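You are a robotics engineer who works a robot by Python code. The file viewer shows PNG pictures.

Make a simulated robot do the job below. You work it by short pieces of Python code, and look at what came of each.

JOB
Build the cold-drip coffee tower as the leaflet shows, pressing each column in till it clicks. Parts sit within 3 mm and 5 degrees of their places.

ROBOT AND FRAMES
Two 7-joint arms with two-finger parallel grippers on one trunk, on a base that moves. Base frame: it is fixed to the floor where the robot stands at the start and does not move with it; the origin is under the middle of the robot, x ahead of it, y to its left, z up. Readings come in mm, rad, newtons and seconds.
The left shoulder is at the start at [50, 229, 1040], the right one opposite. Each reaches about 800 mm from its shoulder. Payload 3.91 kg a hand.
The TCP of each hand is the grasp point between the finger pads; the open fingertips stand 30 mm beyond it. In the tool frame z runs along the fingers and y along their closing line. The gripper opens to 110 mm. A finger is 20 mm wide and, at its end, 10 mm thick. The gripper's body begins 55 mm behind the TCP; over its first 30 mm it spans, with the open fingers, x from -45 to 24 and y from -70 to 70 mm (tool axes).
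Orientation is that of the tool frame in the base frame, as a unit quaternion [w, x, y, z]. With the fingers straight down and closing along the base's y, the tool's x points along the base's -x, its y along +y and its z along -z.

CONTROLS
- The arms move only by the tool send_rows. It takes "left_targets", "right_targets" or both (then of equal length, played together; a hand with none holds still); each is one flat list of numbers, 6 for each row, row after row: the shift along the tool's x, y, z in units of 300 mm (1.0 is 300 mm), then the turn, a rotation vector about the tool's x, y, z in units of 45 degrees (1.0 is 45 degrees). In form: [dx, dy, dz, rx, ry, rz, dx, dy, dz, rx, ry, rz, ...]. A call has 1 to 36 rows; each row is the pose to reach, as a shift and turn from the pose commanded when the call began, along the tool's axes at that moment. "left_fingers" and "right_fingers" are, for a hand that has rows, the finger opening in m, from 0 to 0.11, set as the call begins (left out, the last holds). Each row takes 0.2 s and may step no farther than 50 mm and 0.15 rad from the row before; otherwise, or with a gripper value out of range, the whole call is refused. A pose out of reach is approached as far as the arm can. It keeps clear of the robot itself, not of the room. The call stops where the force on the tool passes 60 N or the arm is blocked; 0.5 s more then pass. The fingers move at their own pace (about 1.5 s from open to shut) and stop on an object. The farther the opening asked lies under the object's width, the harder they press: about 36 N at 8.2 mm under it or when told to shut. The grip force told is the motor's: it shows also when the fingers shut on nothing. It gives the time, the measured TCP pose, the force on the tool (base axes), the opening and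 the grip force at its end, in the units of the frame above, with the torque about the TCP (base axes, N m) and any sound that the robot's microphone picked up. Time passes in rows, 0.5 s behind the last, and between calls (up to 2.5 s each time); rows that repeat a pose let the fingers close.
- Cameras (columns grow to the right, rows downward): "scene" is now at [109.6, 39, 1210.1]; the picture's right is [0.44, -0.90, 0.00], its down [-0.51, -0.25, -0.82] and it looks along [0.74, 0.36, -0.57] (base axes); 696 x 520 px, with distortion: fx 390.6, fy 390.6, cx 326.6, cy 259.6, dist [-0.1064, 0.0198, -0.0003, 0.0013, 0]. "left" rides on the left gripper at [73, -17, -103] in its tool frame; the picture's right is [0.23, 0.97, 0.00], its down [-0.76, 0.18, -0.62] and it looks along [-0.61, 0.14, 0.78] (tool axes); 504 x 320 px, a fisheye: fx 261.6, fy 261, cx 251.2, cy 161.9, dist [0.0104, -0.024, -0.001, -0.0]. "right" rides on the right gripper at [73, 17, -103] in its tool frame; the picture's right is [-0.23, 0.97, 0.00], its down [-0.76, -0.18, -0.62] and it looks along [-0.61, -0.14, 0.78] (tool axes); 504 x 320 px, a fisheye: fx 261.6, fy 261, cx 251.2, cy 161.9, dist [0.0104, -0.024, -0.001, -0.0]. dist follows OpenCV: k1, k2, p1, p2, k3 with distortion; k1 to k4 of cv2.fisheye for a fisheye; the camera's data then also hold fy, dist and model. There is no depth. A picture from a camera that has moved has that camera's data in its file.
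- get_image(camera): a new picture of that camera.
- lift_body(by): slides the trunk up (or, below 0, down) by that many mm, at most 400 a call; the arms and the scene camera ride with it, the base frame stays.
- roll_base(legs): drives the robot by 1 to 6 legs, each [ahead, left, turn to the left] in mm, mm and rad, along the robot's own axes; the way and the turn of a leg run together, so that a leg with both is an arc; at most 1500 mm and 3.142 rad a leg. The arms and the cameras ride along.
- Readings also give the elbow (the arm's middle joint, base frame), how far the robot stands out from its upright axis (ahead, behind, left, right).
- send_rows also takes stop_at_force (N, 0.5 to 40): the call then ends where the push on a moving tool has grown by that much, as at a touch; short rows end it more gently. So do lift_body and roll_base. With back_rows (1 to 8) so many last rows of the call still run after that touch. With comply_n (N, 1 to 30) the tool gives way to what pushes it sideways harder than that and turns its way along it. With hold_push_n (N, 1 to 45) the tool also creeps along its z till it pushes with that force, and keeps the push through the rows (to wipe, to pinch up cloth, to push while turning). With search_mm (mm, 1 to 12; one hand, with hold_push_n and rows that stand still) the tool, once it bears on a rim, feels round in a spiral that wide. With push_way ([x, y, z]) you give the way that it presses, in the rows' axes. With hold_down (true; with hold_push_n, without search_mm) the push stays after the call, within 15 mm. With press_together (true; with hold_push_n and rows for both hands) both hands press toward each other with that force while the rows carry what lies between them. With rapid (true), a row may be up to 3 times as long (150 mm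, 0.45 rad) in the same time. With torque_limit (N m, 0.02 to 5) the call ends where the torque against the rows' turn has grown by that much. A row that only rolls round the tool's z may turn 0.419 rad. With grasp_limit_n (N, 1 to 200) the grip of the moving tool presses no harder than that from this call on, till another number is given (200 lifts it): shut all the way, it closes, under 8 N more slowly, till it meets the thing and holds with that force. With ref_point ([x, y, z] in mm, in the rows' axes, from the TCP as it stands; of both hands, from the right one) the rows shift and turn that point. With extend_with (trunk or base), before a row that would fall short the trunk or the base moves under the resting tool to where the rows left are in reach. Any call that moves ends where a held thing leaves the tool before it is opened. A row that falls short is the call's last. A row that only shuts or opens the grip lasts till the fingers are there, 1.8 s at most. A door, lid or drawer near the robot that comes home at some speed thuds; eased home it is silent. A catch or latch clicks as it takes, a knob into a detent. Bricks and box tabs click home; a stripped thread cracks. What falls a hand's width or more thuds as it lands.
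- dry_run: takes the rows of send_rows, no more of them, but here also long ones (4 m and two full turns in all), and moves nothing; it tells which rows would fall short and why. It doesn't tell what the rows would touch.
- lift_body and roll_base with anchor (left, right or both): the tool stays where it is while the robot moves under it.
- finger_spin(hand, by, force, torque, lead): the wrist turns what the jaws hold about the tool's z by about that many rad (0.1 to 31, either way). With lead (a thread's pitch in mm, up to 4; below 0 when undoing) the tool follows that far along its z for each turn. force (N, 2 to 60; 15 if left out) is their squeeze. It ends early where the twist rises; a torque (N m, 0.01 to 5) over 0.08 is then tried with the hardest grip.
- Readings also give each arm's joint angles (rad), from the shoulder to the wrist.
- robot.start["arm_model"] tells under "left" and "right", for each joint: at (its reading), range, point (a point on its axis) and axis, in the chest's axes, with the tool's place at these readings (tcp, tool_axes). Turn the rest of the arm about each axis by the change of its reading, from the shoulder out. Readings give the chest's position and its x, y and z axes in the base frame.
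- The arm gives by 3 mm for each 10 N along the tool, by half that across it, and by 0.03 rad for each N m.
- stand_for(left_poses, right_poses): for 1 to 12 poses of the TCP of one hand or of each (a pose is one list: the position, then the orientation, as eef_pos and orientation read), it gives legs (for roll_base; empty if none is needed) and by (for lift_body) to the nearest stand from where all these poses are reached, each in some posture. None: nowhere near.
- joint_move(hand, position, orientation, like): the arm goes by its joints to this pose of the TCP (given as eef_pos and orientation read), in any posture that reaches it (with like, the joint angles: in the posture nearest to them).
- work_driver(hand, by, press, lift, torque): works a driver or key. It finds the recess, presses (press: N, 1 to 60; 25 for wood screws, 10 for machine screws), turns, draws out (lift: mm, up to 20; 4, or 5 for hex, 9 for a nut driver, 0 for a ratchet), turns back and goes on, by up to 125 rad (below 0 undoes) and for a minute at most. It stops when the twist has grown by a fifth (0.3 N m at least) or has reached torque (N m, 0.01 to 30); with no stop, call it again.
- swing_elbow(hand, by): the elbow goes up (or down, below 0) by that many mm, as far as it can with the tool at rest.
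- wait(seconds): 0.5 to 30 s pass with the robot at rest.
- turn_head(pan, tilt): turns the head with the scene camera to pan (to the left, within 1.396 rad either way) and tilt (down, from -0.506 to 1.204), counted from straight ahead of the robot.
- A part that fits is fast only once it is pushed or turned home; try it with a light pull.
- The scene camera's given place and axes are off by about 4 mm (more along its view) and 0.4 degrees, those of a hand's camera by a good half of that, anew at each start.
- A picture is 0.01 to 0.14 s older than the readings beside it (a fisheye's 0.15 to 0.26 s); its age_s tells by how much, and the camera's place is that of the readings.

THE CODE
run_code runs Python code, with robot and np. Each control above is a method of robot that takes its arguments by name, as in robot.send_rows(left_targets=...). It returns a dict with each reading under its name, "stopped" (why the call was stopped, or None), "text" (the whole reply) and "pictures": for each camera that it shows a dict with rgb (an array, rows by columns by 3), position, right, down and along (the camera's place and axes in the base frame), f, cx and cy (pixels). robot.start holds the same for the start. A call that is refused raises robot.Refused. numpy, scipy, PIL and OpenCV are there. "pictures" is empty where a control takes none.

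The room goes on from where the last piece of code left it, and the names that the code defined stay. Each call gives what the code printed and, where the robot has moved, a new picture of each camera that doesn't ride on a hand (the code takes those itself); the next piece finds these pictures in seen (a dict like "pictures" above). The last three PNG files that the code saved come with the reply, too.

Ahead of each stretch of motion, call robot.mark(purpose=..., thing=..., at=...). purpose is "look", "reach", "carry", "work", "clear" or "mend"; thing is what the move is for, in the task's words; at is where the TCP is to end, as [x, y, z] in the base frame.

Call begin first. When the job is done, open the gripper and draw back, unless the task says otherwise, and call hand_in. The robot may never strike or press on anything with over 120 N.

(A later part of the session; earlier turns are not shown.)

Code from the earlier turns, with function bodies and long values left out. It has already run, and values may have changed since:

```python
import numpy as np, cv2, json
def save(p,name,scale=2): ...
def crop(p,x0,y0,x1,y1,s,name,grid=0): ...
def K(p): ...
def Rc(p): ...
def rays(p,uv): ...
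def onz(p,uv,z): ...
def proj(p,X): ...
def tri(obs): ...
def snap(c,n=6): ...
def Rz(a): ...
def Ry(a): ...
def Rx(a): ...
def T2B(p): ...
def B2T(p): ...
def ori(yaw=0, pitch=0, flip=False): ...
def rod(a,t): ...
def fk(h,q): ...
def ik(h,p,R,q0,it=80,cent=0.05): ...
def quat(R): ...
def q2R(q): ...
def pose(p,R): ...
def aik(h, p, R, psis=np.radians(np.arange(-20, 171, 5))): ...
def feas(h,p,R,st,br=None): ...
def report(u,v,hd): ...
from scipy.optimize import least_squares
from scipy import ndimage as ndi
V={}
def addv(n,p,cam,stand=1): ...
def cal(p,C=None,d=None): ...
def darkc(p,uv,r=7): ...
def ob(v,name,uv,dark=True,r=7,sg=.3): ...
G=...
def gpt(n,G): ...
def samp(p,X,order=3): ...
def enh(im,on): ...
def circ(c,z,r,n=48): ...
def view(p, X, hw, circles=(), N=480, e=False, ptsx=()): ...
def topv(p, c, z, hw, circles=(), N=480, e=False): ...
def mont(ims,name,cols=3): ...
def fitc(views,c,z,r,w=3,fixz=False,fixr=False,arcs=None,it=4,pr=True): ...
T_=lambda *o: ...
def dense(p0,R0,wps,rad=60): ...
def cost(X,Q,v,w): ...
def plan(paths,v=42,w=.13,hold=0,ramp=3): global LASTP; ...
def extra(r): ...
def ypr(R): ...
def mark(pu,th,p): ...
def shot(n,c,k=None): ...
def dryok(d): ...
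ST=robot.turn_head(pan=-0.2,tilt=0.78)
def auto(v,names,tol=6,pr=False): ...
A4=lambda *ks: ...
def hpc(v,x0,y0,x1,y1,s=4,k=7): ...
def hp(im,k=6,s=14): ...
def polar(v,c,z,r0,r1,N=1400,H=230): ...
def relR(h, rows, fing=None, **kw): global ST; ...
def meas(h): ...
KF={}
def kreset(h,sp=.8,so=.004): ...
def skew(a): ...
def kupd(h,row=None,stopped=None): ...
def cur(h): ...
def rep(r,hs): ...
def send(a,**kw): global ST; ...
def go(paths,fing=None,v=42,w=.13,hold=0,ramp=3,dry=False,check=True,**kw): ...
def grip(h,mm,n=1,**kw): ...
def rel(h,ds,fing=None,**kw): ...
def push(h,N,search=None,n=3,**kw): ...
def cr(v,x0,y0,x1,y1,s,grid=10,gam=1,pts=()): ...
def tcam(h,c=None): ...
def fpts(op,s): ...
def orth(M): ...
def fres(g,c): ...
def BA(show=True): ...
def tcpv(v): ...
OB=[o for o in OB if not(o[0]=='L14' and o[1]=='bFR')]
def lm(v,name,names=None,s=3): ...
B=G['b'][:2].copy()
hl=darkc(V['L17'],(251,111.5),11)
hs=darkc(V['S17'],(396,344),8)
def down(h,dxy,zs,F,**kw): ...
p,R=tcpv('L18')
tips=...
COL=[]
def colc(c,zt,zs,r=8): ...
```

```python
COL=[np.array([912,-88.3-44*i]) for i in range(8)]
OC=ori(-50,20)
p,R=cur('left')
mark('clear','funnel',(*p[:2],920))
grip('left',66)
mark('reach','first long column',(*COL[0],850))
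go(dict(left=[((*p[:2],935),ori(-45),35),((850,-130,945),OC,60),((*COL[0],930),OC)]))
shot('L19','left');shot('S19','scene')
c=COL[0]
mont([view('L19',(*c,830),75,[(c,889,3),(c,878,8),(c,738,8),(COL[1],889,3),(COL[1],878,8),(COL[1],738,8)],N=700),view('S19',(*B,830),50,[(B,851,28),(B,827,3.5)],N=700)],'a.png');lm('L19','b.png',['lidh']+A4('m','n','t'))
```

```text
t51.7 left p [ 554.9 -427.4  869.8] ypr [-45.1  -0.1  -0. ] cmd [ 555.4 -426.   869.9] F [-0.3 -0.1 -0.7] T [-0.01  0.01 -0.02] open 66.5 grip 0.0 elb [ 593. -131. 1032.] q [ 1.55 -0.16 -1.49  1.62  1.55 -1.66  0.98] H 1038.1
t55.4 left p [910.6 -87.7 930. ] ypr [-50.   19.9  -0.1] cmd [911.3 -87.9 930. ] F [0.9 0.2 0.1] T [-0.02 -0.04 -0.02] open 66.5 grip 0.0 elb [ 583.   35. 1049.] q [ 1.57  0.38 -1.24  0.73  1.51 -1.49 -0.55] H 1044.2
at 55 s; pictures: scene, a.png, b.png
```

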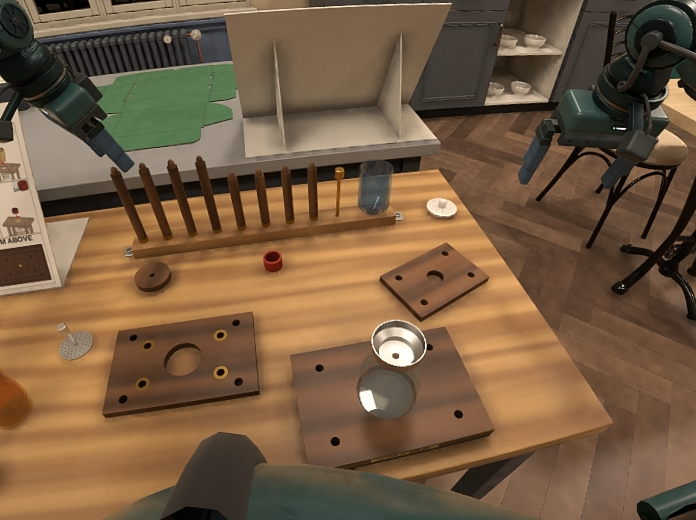

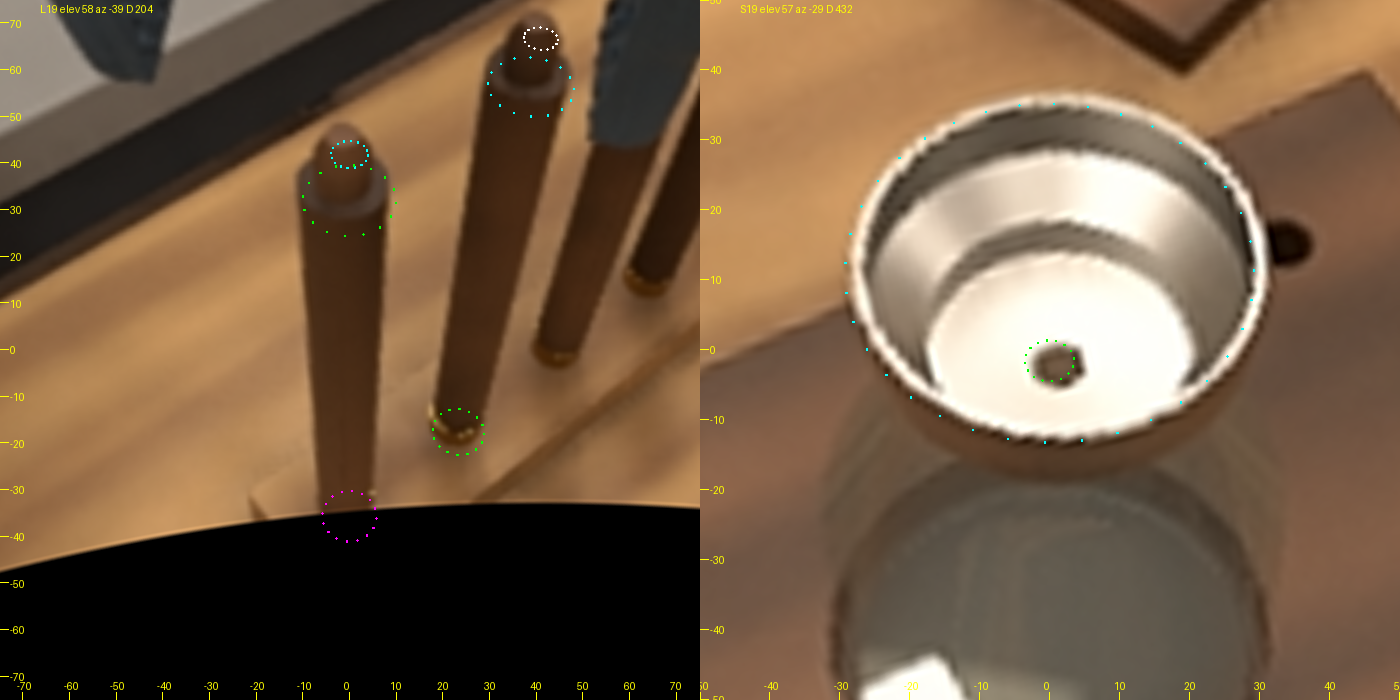

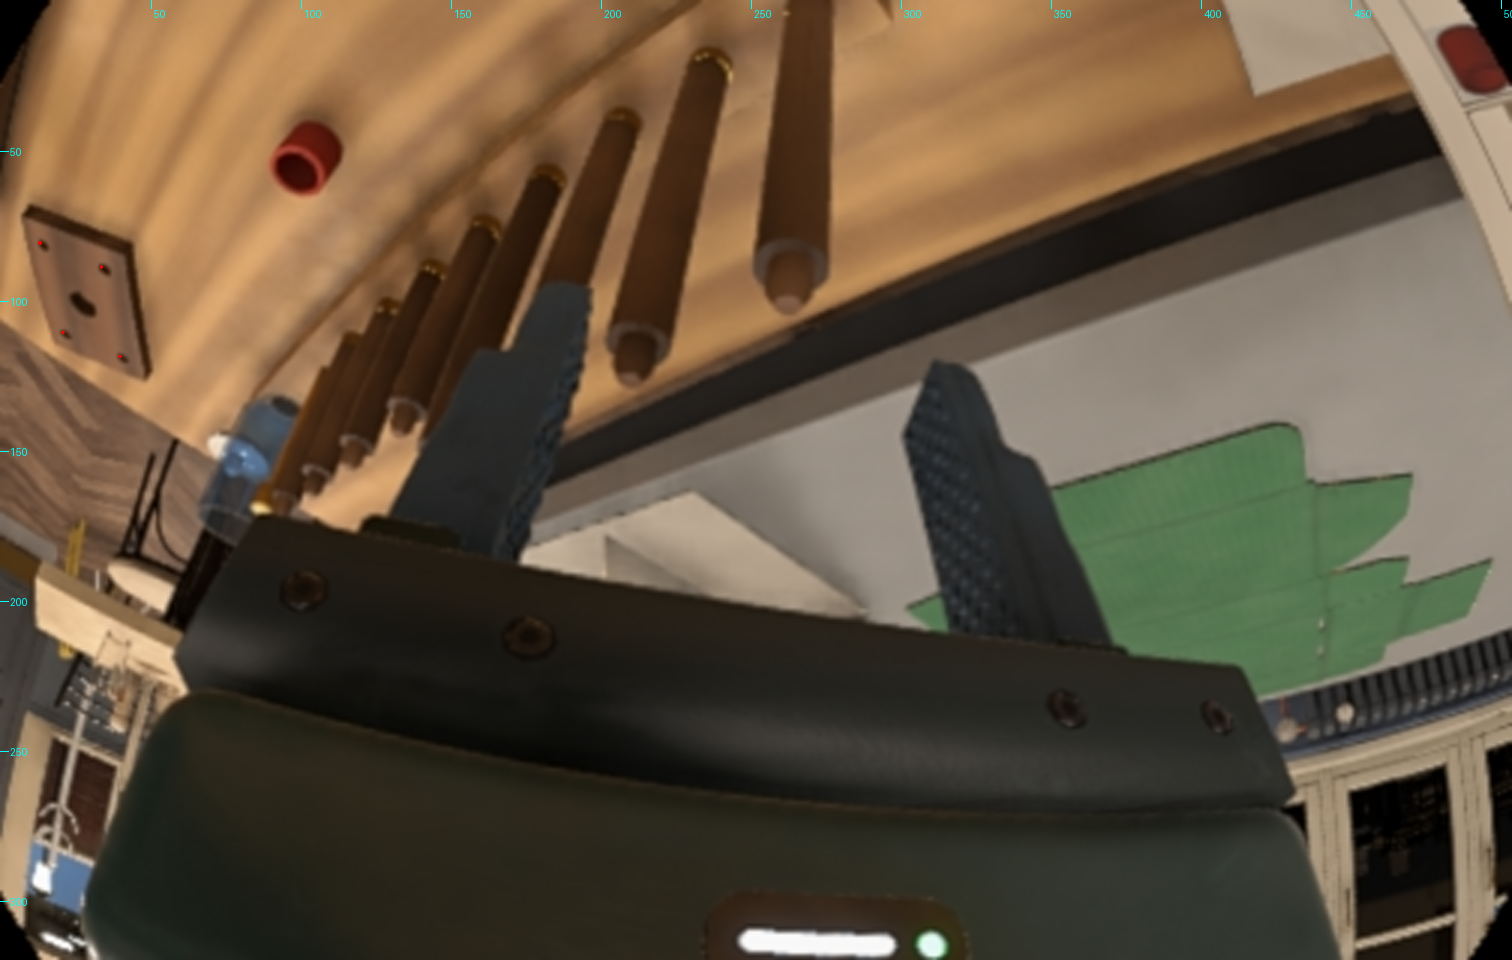

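```python
auto('L19',A4('t'),pr=True);auto('S19','bBL bFL bFR lidh'.split()+A4('m','n','t'));BA(False);print(V['L19']['d'],tcpv('L19')[0])
def cyl_edges(p,A,Bp,r,w=3,n=24):
    E=[]
    for s in np.linspace(0,1,n):
        C=A+(Bp-A)*s;d=C-p['position'];nn=np.cross(d,Bp-A);nn/=np.linalg.norm(nn)
        for sg in(-1,1):
            t=np.linspace(-w,w,61);X=(C+sg*(r+t)[:,None]*nn)[None]
            I=ndi.gaussian_filter1d(samp(p,X)[0],2,axis=0,mode='nearest');g=np.linalg.norm(np.gradient(I,axis=0),axis=1);j=g.argmax()
            if 4<j<56 and I.max(1).min()>0:
                m=(g>.5*g[j]);lab,_=ndi.label(m);m=lab==lab[j];E.append((X[0][m]*g[m][:,None]).sum(0)/g[m].sum())
    E=np.array(E).reshape(-1,3)-p['position'];return E/np.linalg.norm(E,axis=1)[:,None]
def fitcol(vz,c,z0,z1,r=8,w=3,vert=False,pr=True):
    # vz: {view:(zlo,zhi)}; returns foot xy at z0 and top xy at z1
    x=np.r_[c[:2],c[:2],r].astype(float)
    for ww in(w,2):
        at=lambda x,z:np.r_[x[:2]+(x[2:4]-x[:2])*(z-z0)/(z1-z0),z]
        E={v:cyl_edges(V[v],at(x,a),at(x,b),x[4],ww) for v,(a,b) in vz.items()}
        def f(y):
            A=at(y,z0);D=at(y,z1)-A;rr=[]
            for v,e in E.items():
                n=np.cross(e,D);n/=np.linalg.norm(n,axis=1)[:,None];rr.append(abs(n@(A-V[v]['position']))-y[4])
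            return np.concatenate(rr+[np.repeat((y[2:4]-y[:2])*(1 if vert else .02),50 if vert else 1)])
        s=least_squares(f,x,loss='cauchy',f_scale=.4);x=s.x
    if pr:print('col',x,'n',len(s.fun),'med',np.median(abs(s.fun)).round(2))
    return x
sv=lambda z:{v:(750,z) for v in('S0','S2','S5','S15')}
CF=[fitcol({**sv(870),'L19':(780,870)},COL[0],740,880),fitcol({**sv(870),'L19':(760,870)},COL[1],740,880),fitcol({**sv(870),'L19':(760,830),'L17':(750,840)},COL[2],740,880),fitcol({**sv(870),'L19':(760,820),'L17':(750,870)},COL[3],740,880),
fitcol({**sv(835),'L17':(750,835),'L6':(750,835)},COL[4],740,845),fitcol({**sv(835),'L17':(750,835),'L6':(750,835)},COL[5],740,845),fitcol(sv(835),COL[6],740,845),fitcol(sv(835),COL[7],740,845)]
print(T_('L19',(262,100.5),'S5',(112.3,165.3),'S0',(273.7,168.5)),T_('L17',(489.5,259),'S5',(198.5,154.3),'S0',(334,163.2)),T_('L17',(460.3,254.5),'L6',(475.7,291),'S5',(231,171.3),'L19',(133,142.5)),sep='\n')
```

```text
L19 tBL [1.24 0.89]
L19 tBR [1.3  0.82]
L19 tFR [1.14 0.65]
L19 tFL [1.16 0.78]
[-0.37 -0.43 -0.56  1.47 -2.81  0.72] [908.13 -88.68 930.14]
col [912.4  -88.28 912.7  -88.34   7.85] n 240 med 0.16
col [ 912.23 -132.31  912.21 -132.49    7.79] n 242 med 0.15
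col [ 911.72 -176.27  911.81 -176.53    7.8 ] n 289 med 0.22
col [ 911.58 -220.35  910.44 -220.6     7.77] n 290 med 0.22
col [ 910.65 -264.6   910.   -264.44    7.79] n 290 med 0.26
col [ 911.13 -308.64  909.91 -308.48    7.76] n 287 med 0.23
col [ 910.71 -352.84  910.08 -352.56    7.93] n 194 med 0.24
col [ 912.55 -397.39  907.12 -395.87    7.97] n 191 med 0.2
(array([913.75, -88.97, 888.9 ]), [array([ 0.7, -1.1]), array([-0., -0.]), array([ 0.3, -0.2])])
(array([ 912.24, -221.25,  888.97]), [array([-0.2,  0.3]), array([-0.3,  0.2]), array([0. , 0.1])])
(array([ 910.57, -264.81,  854.36]), [array([ 0. , -0.2]), array([-0.7, -0.1]), array([-0.8, -0.6]), array([-0.5,  0. ])])
at 55 s; pictures: none, as the robot has not moved
```

```python
def off(v,h='left'): return cur(h)[0]-tcpv(v)[0]
o=off('L19');c=np.array([912.8,-88.5])
go(dict(left=[(np.r_[c,915]+o,OC,10),(np.r_[c,850]+o,)]),fing=dict(left=32),v=20)
shot('L20','left');auto('L20',A4('t'),pr=True);BA(False);p,R=tcpv('L20');print(p,ypr(R))
mont([view('L20',(*c,810),80,[(p,738,8),(p,743,8),(p,800,8),(p,850,8)],N=700),view('L20',(*c,740),20,[(p,738,8),(p,743,8)],N=700)],'a.png');lm('L20','b.png',A4('t'),2)
```

```text
t57.3 left p [917.7 -87.2 849.7] ypr [-50.1  20.   -0.2] cmd [916.6 -87.6 849.7] F [ 0.1 -0.7 -0.2] T [ 0.01  0.01 -0.02] open 32.3 grip 0.1 elb [ 585.   30. 1011.] q [ 1.44  0.36 -1.23  0.68  1.46 -1.36 -0.6 ] H 1044.2
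L20 tBL [-0.07 -0.41]
L20 tBR [-0.04 -0.38]
L20 tFR [-0.   -0.38]
[916.54 -88.   849.4 ] [-49.98  20.03  -0.32]
at 57 s; pictures: scene, a.png, b.png
```

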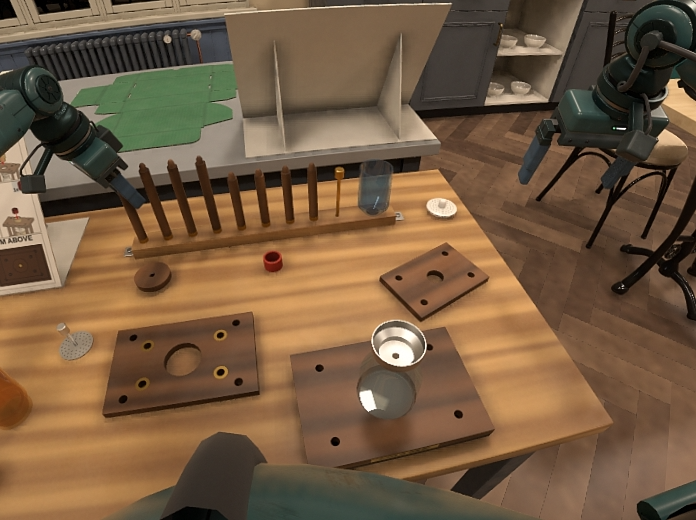

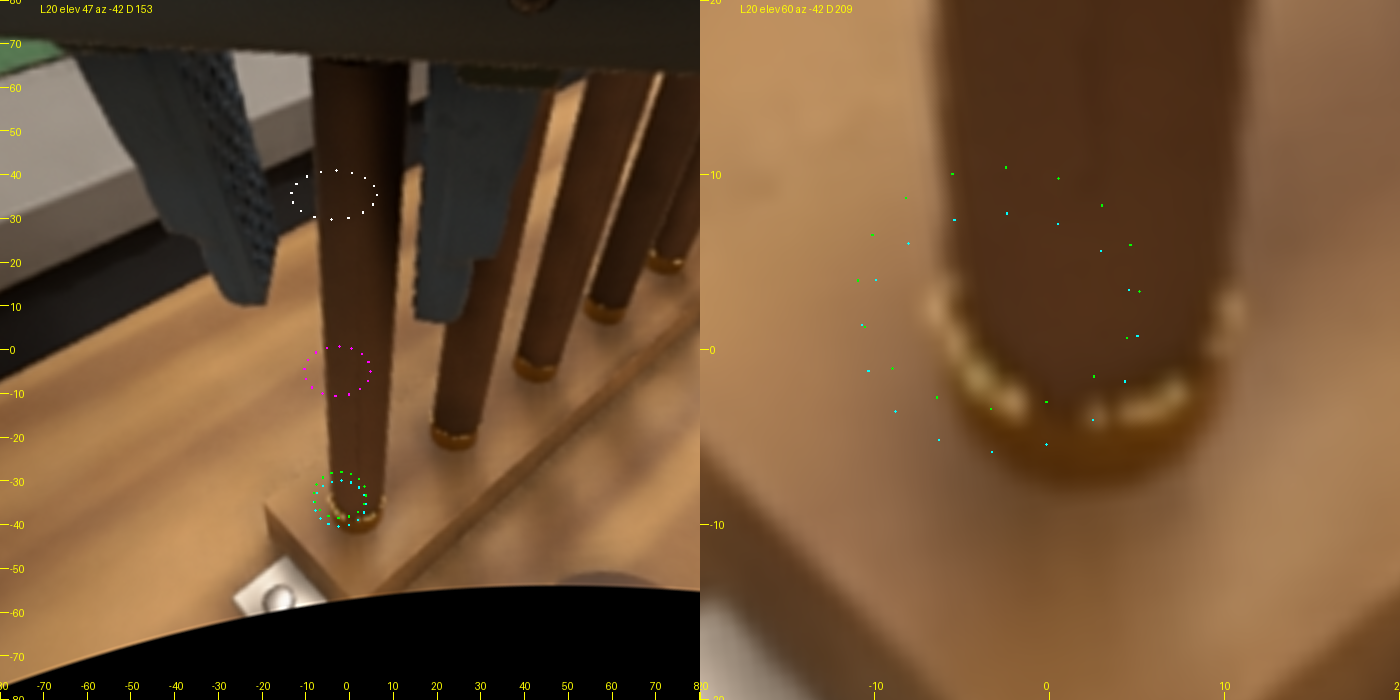

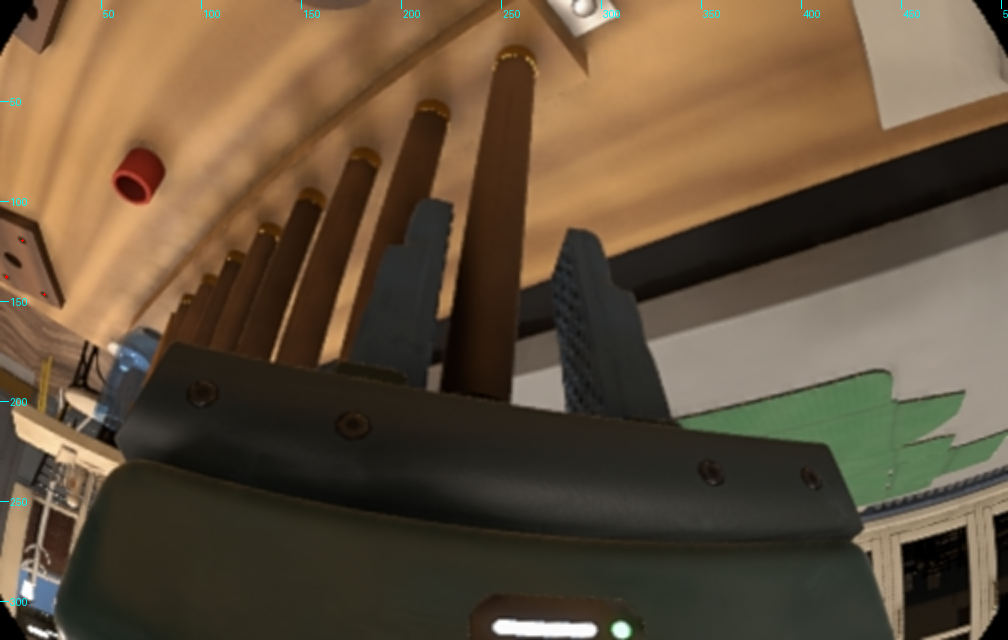

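```python
def footfit(v,c,z0,zr,rc=7.85,rf=8.5,pr=True):
    # vertical column whose ferrule's lower edge is at z0: xy from the outline and the ferrule's near edge
    p=V[v];x=np.array(c[:2],float)
    for ww in(6,2.5,2):
        e=cyl_edges(p,np.r_[x,zr[0]],np.r_[x,zr[1]],rc,ww)
        n=np.cross(e,[0,0,1.]);n/=np.linalg.norm(n,axis=1)[:,None];d=x-p['position'][:2];d/=np.linalg.norm(d);lat=np.array([d[1],-d[0]])
        s=least_squares(lambda y:abs(n[:,:2]@(x+y[0]*lat-p['position'][:2]))-y[1],[0,rc],loss='cauchy',f_scale=.5);x=x+s.x[0]*lat
    if pr:print('foot',x,'r',s.x[1].round(2),'med',np.median(abs(s.fun)).round(2))
    return x
x=footfit('L20',p[:2]+[-5.2,-2.3],740,(760,860));print(x-p[:2])
d=np.r_[x-p[:2],0]
rel('left',[d*.5,d])
grip('left',0,grasp_limit_n=200)
shot('L21','left');auto('L21',A4('t'));BA(False);p,R=tcpv('L21');print(p,ypr(R))
x=footfit('L21',p,740,(755,810));print(x-p[:2])
mont([view('L21',(*c,810),80,[(p,740,8.5),(p,800,8),(p,850,8)],N=600),view('L21',(*c,740),20,[(x,740,8.5),(x,745,8.5)],N=600)],'a.png')
```

```text
foot [911.62 -90.01] r 7.86 med 0.11
[-4.92 -2.01]
t58.0 left p [912.9 -90.7 849.7] ypr [-50.1  19.9  -0.1] cmd [912.  -90.  849.7] F [0.2 0.7 0.5] T [ 0.   -0.01  0.03] open 32.3 grip 0.1 elb [ 581.   38. 1007.] q [ 1.43  0.38 -1.24  0.75  1.46 -1.36 -0.56] H 1044.2
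t58.8 left p [913.  -90.6 849.7] ypr [-50.1  19.9  -0.1] cmd [912.  -90.  849.7] F [ 0.8 -0.4  0.1] T [ 0.04 -0.08  0.01] open 14.9 grip 35.7 elb [ 578.   39. 1008.] q [ 1.43  0.38 -1.24  0.75  1.46 -1.36 -0.56] H 1044.2
[911.65 -89.98 850.  ] [-50.07  19.98  -0.06]
foot [911.7  -89.92] r 7.87 med 0.06
[0.05 0.06]
at 59 s; pictures: scene, a.png
```

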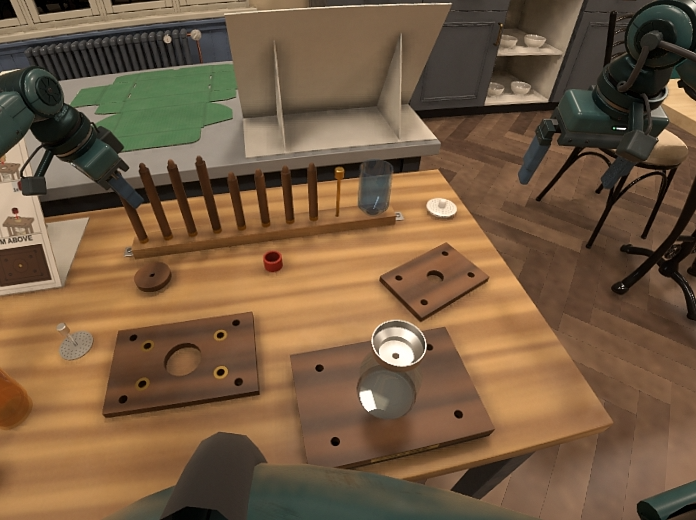

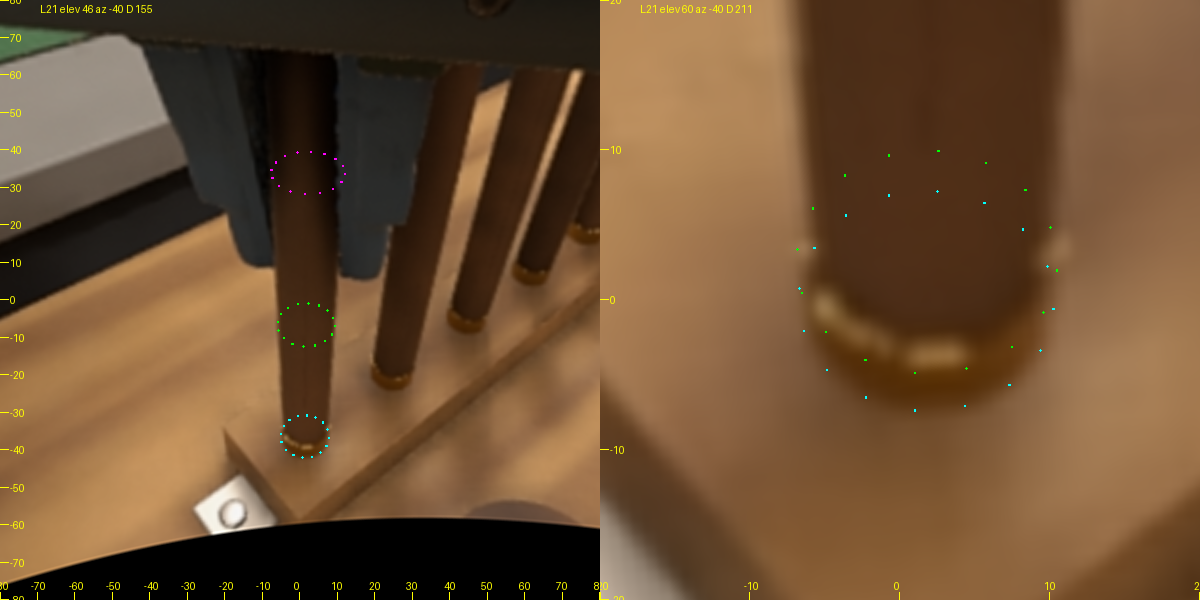

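```python
def slowfast(h,wps,slow=((0,0,4),(0,0,10),(0,0,18)),**kw):
    # a few short rows first, then the planned path, in one call
    p,R=cur(h);keep=KF[h][0];KF[h][0]=p+slow[-1];a=plan({h:wps},**kw);KF[h][0]=keep
    rows=np.array(a[h+'_targets']).reshape(-1,6);rows[:,:3]+=np.array(slow[-1])@R/300
    rows=np.r_[np.c_[np.array(slow,float)@R/300,np.zeros((len(slow),3))],rows];a={h+'_targets':[float(x) for x in rows.ravel()]}
    d=robot.dry_run(**a)
    if not dryok(d): raise RuntimeError(d['text'])
    return send(a)
Hh=gpt('bBR',G);print(Hh)
mark('carry','first long column',(*Hh[:2],853))
p,R=cur('left')
slowfast('left',[((*p[:2],905),OC,20),((820,-130,910),OC,60),((690,-470,910),OC,80),((*Hh[:2],905),OC,20),((*Hh[:2],876),)])
shot('L22','left');shot('S22','scene');lm('L22','a.png',A4('b','m','n','t'))
mont([view(v,(*Hh[:2],755),30,[(Hh,743,5)],N=600) for v in('L22','S22')],'b.png')
```

```text
[ 604.36 -501.14  743.02]
t63.5 left p [ 603.3 -503.4  877.7] ypr [-50.1  19.9  -0.1] cmd [ 604.1 -501.6  876.6] F [ 0.5 -0.  -0.3] T [-0.   -0.02 -0.01] open 14.9 grip 36.4 elb [ 586. -157. 1020.] q [ 1.48 -0.24 -1.45  1.49  1.21 -1.47  0.84] H 1042.9
at 63 s; pictures: scene, a.png, b.png
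```

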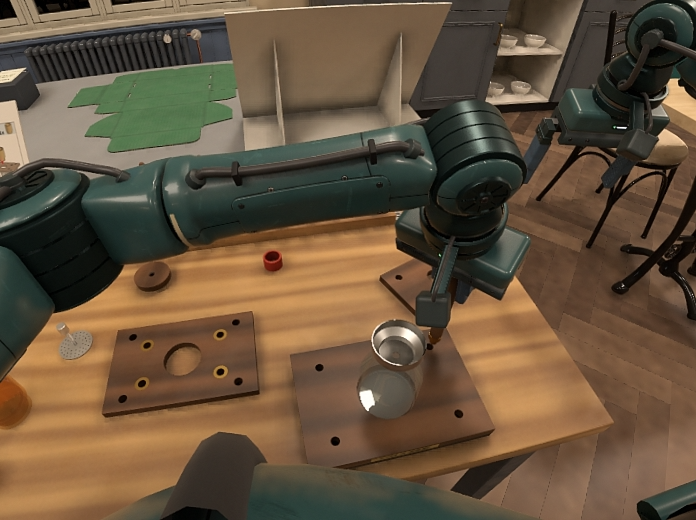

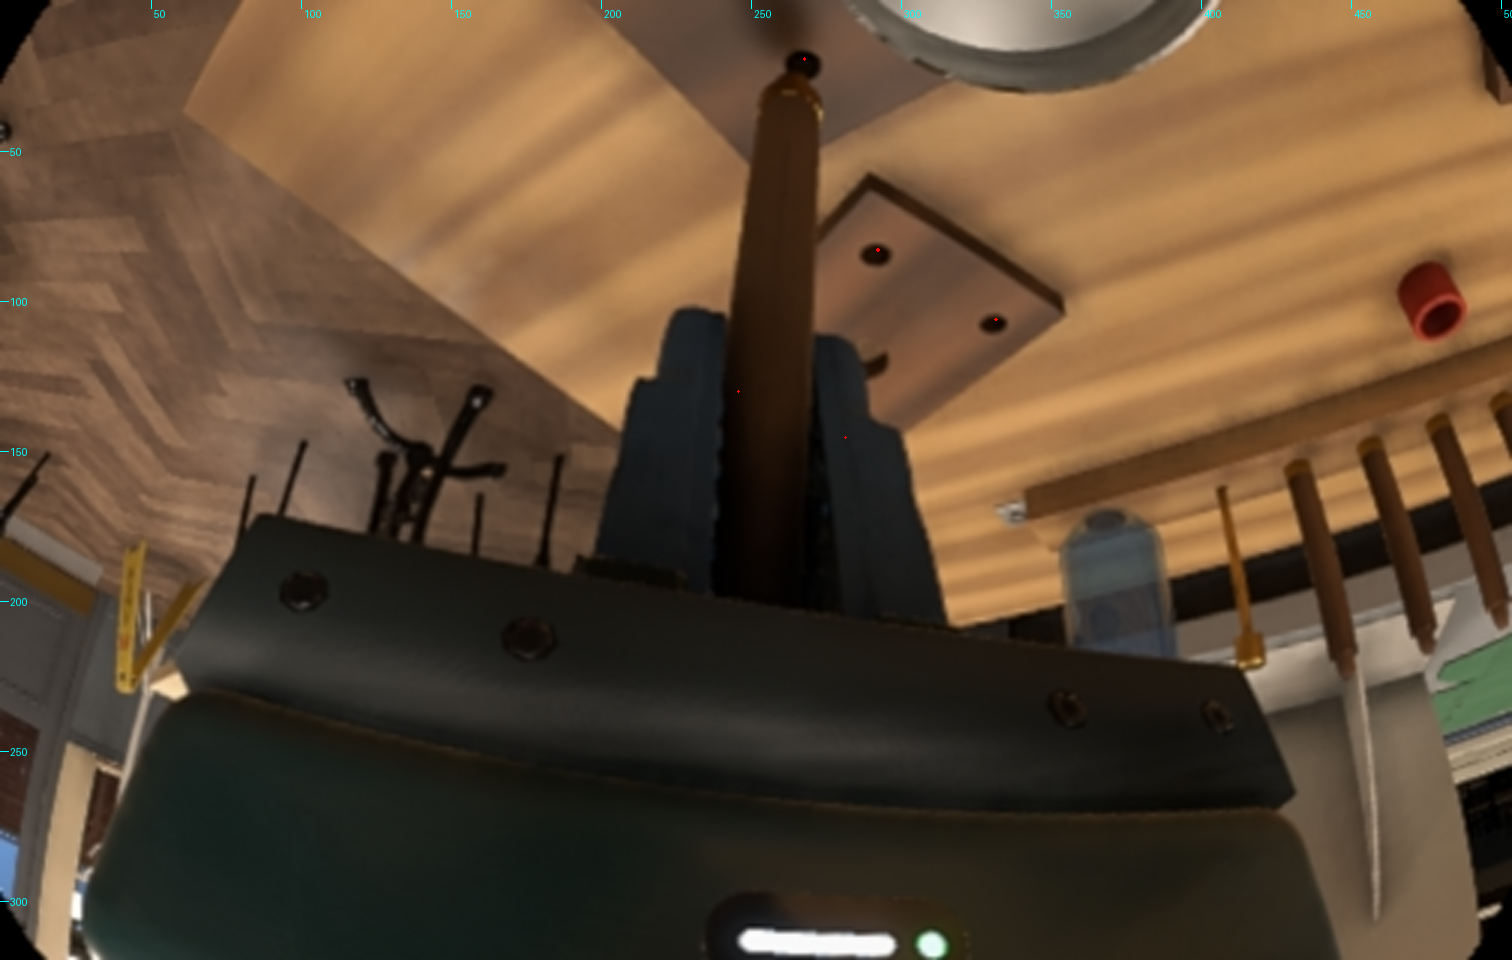

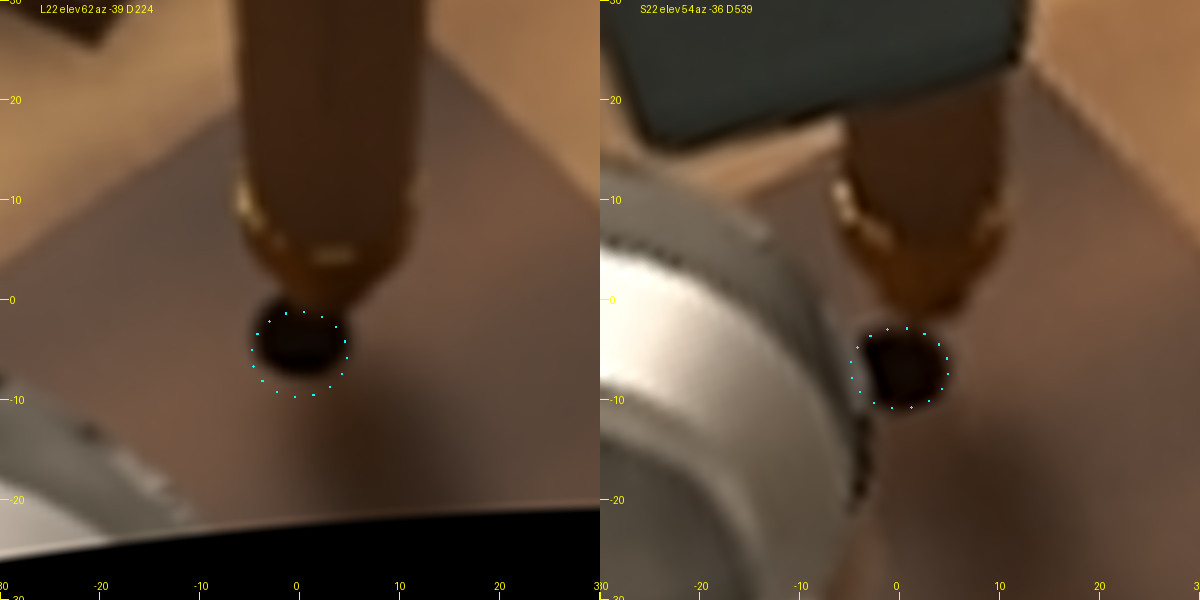

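```python
def redc(v,uv,r=22):
    # top centre of the red seal: fit of its rim
    X=onz(V[v],uv,738)[0];x=fitc([v],X,738,14,w=2,fixz=True,pr=False,arcs=[(-100,100)]);return proj(V[v],x[:3])[0]
def holefit(v,X,r=5,arcs=None,w=3):
    x=fitc([v],X,X[2],r,w=w,fixz=True,fixr=True,arcs=arcs,pr=False);return proj(V[v],x[:3])[0]
OB.append(('L22','bBR',holefit('L22',Hh+[1.7,-1.4,0],arcs=[(-180,-70),(70,180)]),.3))
auto('L22','tFL tBL');auto('S22','bBL bFL bFR lidh tBL'.split()+A4('m','n'))
for v,n,uv in[('L22','scr3',(336.7,170.3)),('R3','scr3',(396.5,78.5)),('S5','scr3',(399,214)),('S0','scr3',(463,216))]:ob(v,n,uv,False)
BA();p,R=tcpv('L22');print(p,ypr(R),V['L22']['d']);Hh=gpt('bBR',G)
x=footfit('L22',p,p[2]-110,(p[2]-95,p[2]-40));print(Hh,Hh[:2]-x)
zf=p[2]-110
mont([view(v,(*Hh[:2],755),25,[(Hh,743,5),(x,zf,8.5),(x,zf-10,4.8),(x,zf-14,3)],N=600) for v in('L22','S22')],'b.png')
```

```text
b [555.9549, -426.257, 743.262, 0.0049] [0.49 0.4  0.91 0.  ]
m [659.7989, -170.0615, 730.0129, -0.0073] [0.59 0.42 0.91 0.  ]
t [735.9107, -566.0207, 730.0216, 0.3776] [0.74 0.59 1.01 0.  ]
sp [48.045, 75.1287, 29.9946, 52.061] [0.09 0.12 0.06 0.09]
ra [495.6843, 229.3014, 728.9419] [0.94 0.94 1.78]
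scr2 [643.3765, 245.0443, 722.8664] [2.16 0.97 2.86]
lidh [828.7135, -110.6784, 732.8493] [1.2  0.66 1.26]
rb [495.3927, 159.2869, 729.8174] [0.87 0.79 1.58]
scr1 [643.0227, 141.6391, 722.23] [1.26 0.79 1.66]
tc [459.4318, -707.5597, 712.1684] [1.14 2.75 2.69]
tl [469.0794, 493.9078, 717.5208] [1.44 7.57 5.92]
fg [9.4625, 29.8541, 55.4804, -23.9565, -24.1097, -23.704, -21.2433, 23.2651, 45.1343, 24.7694, -63.5479] [0.1  0.31 0.29 0.5  0.5  0.5  0.49 0.38 0.37 0.21 0.62]
scr3 [902.732, -561.762, 723.7941] [2.09 1.07 1.86]
scene [ 4.79  2.18  3.06 -4.13 -1.17  8.78] [0.58 0.75 0.8  1.3  1.07 0.93]
left [-0.32 -0.84 -1.8  -4.96 -0.01 -0.89] [0.17 0.3  0.82 1.41 1.08 0.8 ]
right [ 1.93 -3.83  3.84  2.32  1.09 -2.55] [0.23 0.32 0.8  1.86 1.57 1.11]
stand0 [-0.37  0.38  0.09 -0.26 -0.1  -0.34] [0.78 1.01 0.57 0.87 0.84 1.31]
L22 rms 0.38 max 0.84 scr3 [-0.04 -1.04 -0.64  1.26  2.04 -1.11]
[ 602.45 -502.65  879.21] [-50.02  20.    -0.15] [-0.04 -1.04 -0.64  1.26  2.04 -1.11]
foot [ 602.44 -502.66] r 7.85 med 0.09
[ 604.36 -501.15  743.26] [1.92 1.51]
at 63 s; pictures: b.png
```

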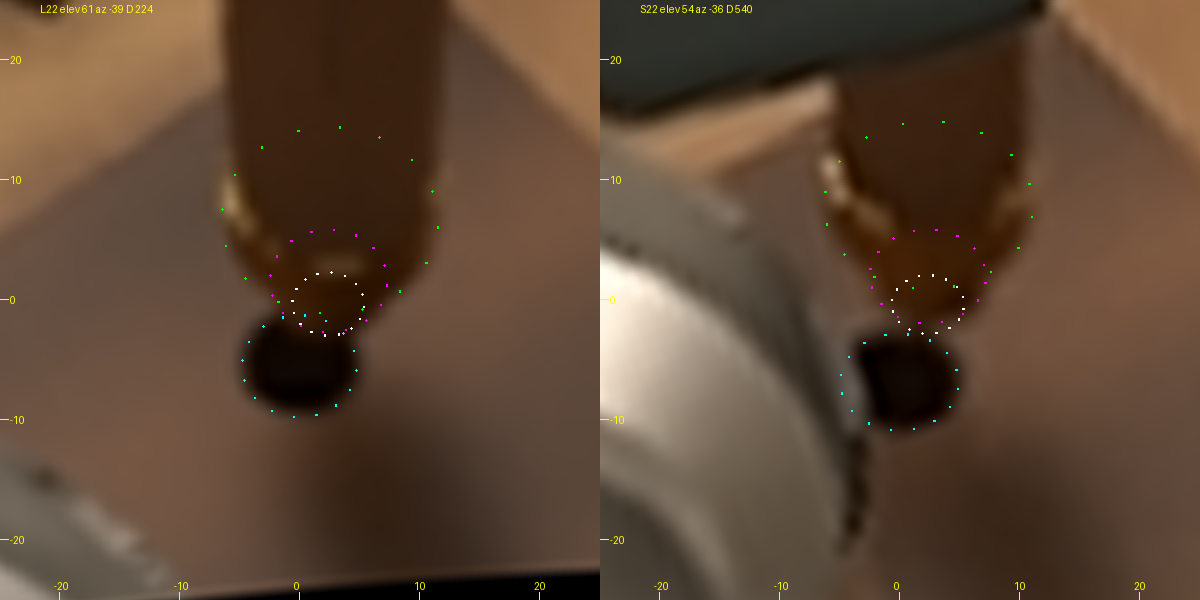

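```python
down('left',(1.9,1.5),[3,7,10]+list(np.arange(12,30,2)),6)
def colcheck(n,hole,L=110,h='left',marks=''):
    v=h[0].upper()+str(n);shot(v,h);shot('S%s'%n,'scene')
    if marks:auto(v,marks);BA(False)
    p,R=tcpv(v);Hh=gpt(hole,G);zf=p[2]-L;x=footfit(v,p,zf,(zf+15,p[2]-40));print(p,ypr(R),'foot above',zf-Hh[2],'to hole',Hh[:2]-x)
    mont([view(k,Hh+[0,0,8],25,[(Hh,Hh[2],5),(Hh,Hh[2],8.5),(x,zf,8.5)],N=500) for k in(v,'S%s'%n)],'b.png')
colcheck(23,'bBR',marks='tFL tBL')
```

```text
t66.4 left p [ 605.5 -501.6  853.2] ypr [-50.1  19.9  -0.1] cmd [ 605.5 -501.6  853.2] F [ 0.4 -3.8 -1.9] T [-0.08 -0.01 -0.01] open 14.9 grip 36.2 elb [ 583. -152. 1007.] q [ 1.44 -0.23 -1.5   1.5   1.18 -1.43  0.84] H 1043.9
   ! ['heard: snap', "stopped in row 12 (left hand): the force on the tool changed by as much as was asked; the commanded pose now lies on the row's line, as far along as the tool got"]
foot [ 604.98 -501.05] r 7.89 med 0.1
[ 605.   -501.03  853.86] [-50.09  19.89  -0.21] foot above 0.7192352877667645 to hole [-0.55 -0.06]
at 66 s; pictures: scene, b.png
```

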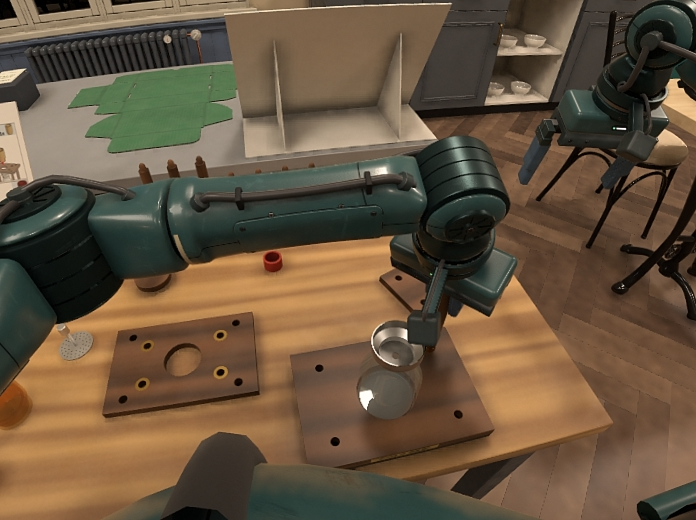

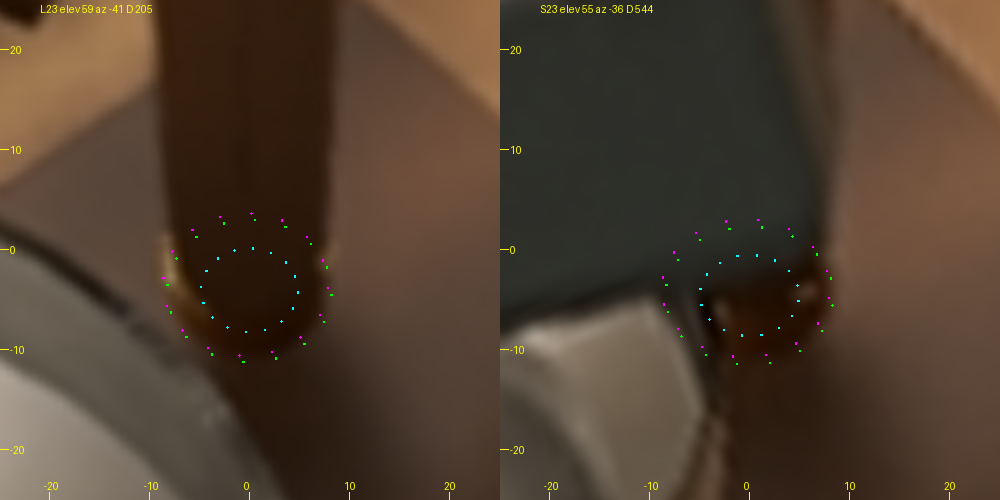

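```python
mark('work','first long column',(*Hh[:2],854))
rel('left',[(0,-.3,-2.5),(0,-.5,-2.5),(0,-.5,1),(0,-.5,1),(0,-.5,1)])
print(ST['text'])
```

```text
t67.5 left p [ 605.6 -501.7  853.2] ypr [-50.2  20.   -0.2] cmd [ 605.5 -502.   853.9] F [-2.9 -3.2 -1.7] T [ 0.07 -0.04 -0.02] open 14.9 grip 36.0 elb [ 583. -152. 1005.] q [ 1.44 -0.23 -1.5   1.49  1.18 -1.43  0.84] H 1043.9
clock: 67.5
left_eef_pos: [785.8, -30.5, 853.2]
left_orientation: [0.172, 0.11, 0.979, -0.021]
left_force: [-0.3, -4.3, -1.7]
left_mean force: [0.24, -3.62, -1.6]
left_torque: [0.08, 0.01, -0.02]
left_opening: 14.9
left_finger_force: 36.0
left_joint angles: [1.442, -0.232, -1.497, 1.494, 1.182, -1.426, 0.836]
left_elbow: [555.4, 233.9, 1005.0]
right_eef_pos: [1007.4, -135.3, 931.2]
right_orientation: [0.129, -0.195, 0.972, 0.027]
right_force: [0.2, 0.4, 0.5]
right_mean force: [-0.02, 0.02, 0.09]
right_torque: [0.02, 0.04, 0.02]
right_opening: 110.2
right_finger_force: 0.1
right_joint angles: [1.421, 1.292, -1.164, 1.738, -1.738, 1.628, -2.464]
right_elbow: [812.0, -406.5, 1036.3]
left joints allow a turn about the tool's z of: [3.84, -2.443]
trunk travel left (down, up): [-264.0, 239.0]
robot x, y, heading: [364.5, -87.1, 0.66]
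stands out: [505.0, 295.0, 295.0, 585.0]
chest position: [370.0, -86.2, 1043.9]
chest axes: [[0.7889, 0.6145, 0.0001], [-0.6145, 0.7889, 0.0003], [0.0001, -0.0002, 1.0]]
head pan, tilt: [-0.199, 0.782]
at 68 s; pictures: scene
```

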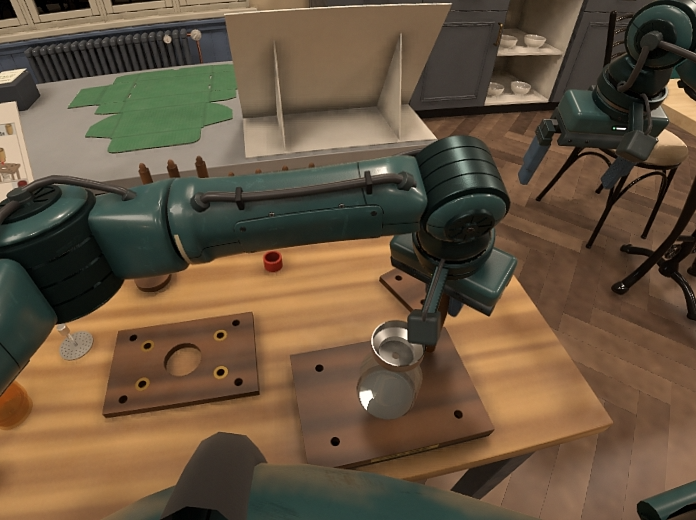

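```python
PC=[np.array([912-.3*i,-90-44*i]) for i in range(4)]
def colrel(v,c,zr,z0=740,show='a.png'):
    # column xy relative to the true TCP: bearing from the outline, range from the ferrule's near edge
    p,R=tcpv(v);x=footfit(v,c,z0,zr,pr=False);P_=V[v];d=x-P_['position'][:2];d/=np.linalg.norm(d)
    ts=np.linspace(-6,6,61);sc=[]
    a=np.arctan2(-d[1],-d[0])+np.radians(np.linspace(-50,50,15));u=np.c_[np.cos(a),np.sin(a),0*a]
    for t in ts:
        C=np.r_[x+t*d,z0];sc.append((samp(P_,(C+9.3*u)[None])[0,:,2]-samp(P_,(C+7.7*u)[None])[0,:,2]).mean())
    x=x+ts[np.argmax(sc)]*d
    print('tcp',p,ypr(R),'col',x,'rel',x-p[:2])
    if show:mont([view(v,(*x,z0+70),80,[(x,z0,8.5),(x,z0+60,8),(x,z0+100,8)],N=500),view(v,(*x,z0),20,[(x,z0,8.5),(x,z0+5,8.5)],N=500)],show)
    return x-p[:2],p
def toColL(i,name):
    p,R=cur('left')
    mark('clear','long column',(*p[:2],935));grip('left',34)
    mark('reach',name,(*PC[i],850))
    go(dict(left=[((*p[:2],950),OC,25),((*PC[i],950),OC,25),((*PC[i],868),OC)]))
toColL(1,'second long column')
shot('L24','left');shot('S24','scene')
d,p=colrel('L24',COL[1],(760,860))
fitcol({'S24':(760,875)},Hh,743,883)
```

```text
t68.3 left p [ 606.3 -500.3  853.4] ypr [-50.1  19.8  -0.1] cmd [ 605.5 -502.   853.9] F [-0.6 -0.8 -0.8] T [ 0.01 -0.01  0.  ] open 33.9 grip 0.1 elb [ 585. -151. 1006.] q [ 1.44 -0.23 -1.5   1.5   1.18 -1.43  0.84] H 1044.0
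t72.6 left p [ 910.  -130.8  867.5] ypr [-50.2  19.8  -0.1] cmd [ 910.8 -132.6  867.7] F [ 0.2 -0.4  0.2] T [ 0.02 -0.01 -0.01] open 33.9 grip 0.0 elb [ 585.   21. 1012.] q [ 1.45  0.32 -1.22  0.77  1.43 -1.39 -0.48] H 1044.4
tcp [ 910.5  -130.4   868.46] [-50.06  20.01  -0.13] col [ 913.01 -133.88] rel [ 2.51 -3.48]
col [ 351.48 -314.02  351.48 -314.02   -0.  ] n 2 med 0.0
at 73 s; pictures: scene, a.png
```

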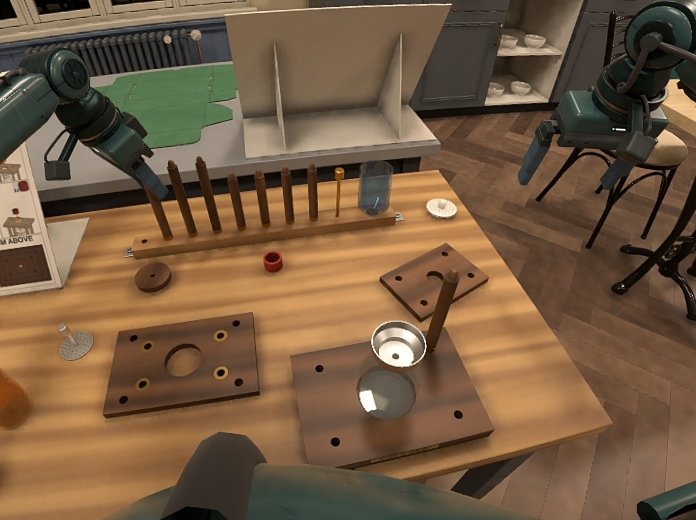

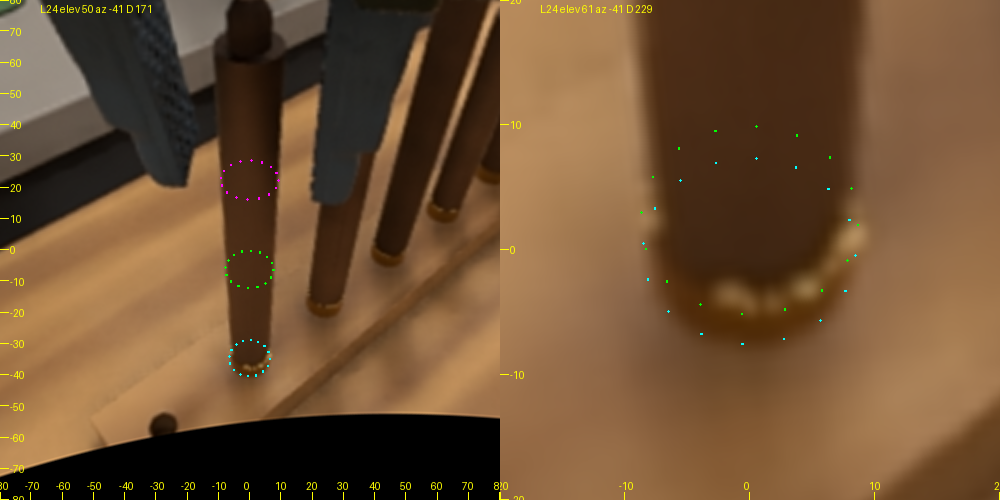

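```python
def pickcol(h,d,dz,n,z0=740):
    rel(h,[(*(d*.5),dz*.2),(*d,dz*.55),(*d,dz*.85),(*d,dz)])
    grip(h,0)
    v=h[0].upper()+str(n);shot(v,h);p,R=tcpv(v);dd,p=colrel(v,p,(755,p[2]-40),z0)
    return R.T@np.r_[dd,z0-p[2]],R.T@[0,0,1.]
FT,AX=pickcol('left',d,850-p[2],25)
Hh=gpt('bFR',G);p,R=cur('left')
mark('carry','second long column',(*Hh[:2],853))
slowfast('left',[((*p[:2],905),OC,20),((840,-150,930),OC,60),((640,-350,1000),OC,80),((*Hh[:2],1000),OC,25),((*Hh[:2],876),)])
shot('L26','left');shot('S26','scene');lm('L26','c.png',A4('b','m','n','t')+['scr3'])
mont([view(v,(*Hh[:2],755),30,[(Hh,743,5)],N=500) for v in('L26','S26')],'b.png')
```

```text
t73.7 left p [ 915.5 -134.2  849.4] ypr [-50.2  19.8  -0.1] cmd [ 914.  -135.6  849.3] F [ 0.3 -0.9 -0.2] T [ 0.01 -0.04  0.  ] open 33.9 grip 0.1 elb [ 589.    6. 1008.] q [ 1.43  0.29 -1.22  0.72  1.42 -1.36 -0.51] H 1044.4
t74.5 left p [ 915.5 -134.2  849.6] ypr [-49.6  19.8  -0.1] cmd [ 914.  -135.6  849.3] F [ 0.1 -0.1  0. ] T [-0.03  0.05 -0.02] open 14.8 grip 35.9 elb [ 590.    8. 1006.] q [ 1.42  0.29 -1.22  0.72  1.41 -1.36 -0.49] H 1044.4
tcp [ 913.82 -135.98  849.99] [-49.61  19.91  -0.11] col [ 912.02 -133.78] rel [-1.81  2.2 ]
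t79.8 left p [ 507.9 -503.3  872.6] ypr [-50.1  20.    0.2] cmd [ 508.3 -502.   874.9] F [-0.6 -0.2  0.1] T [0.   0.02 0.02] open 14.9 grip 36.1 elb [ 580. -174. 1053.] q [ 1.61 -0.31 -1.56  1.72  1.28 -1.42  1.18] H 1043.4
at 80 s; pictures: scene, a.png, c.png, b.png
```

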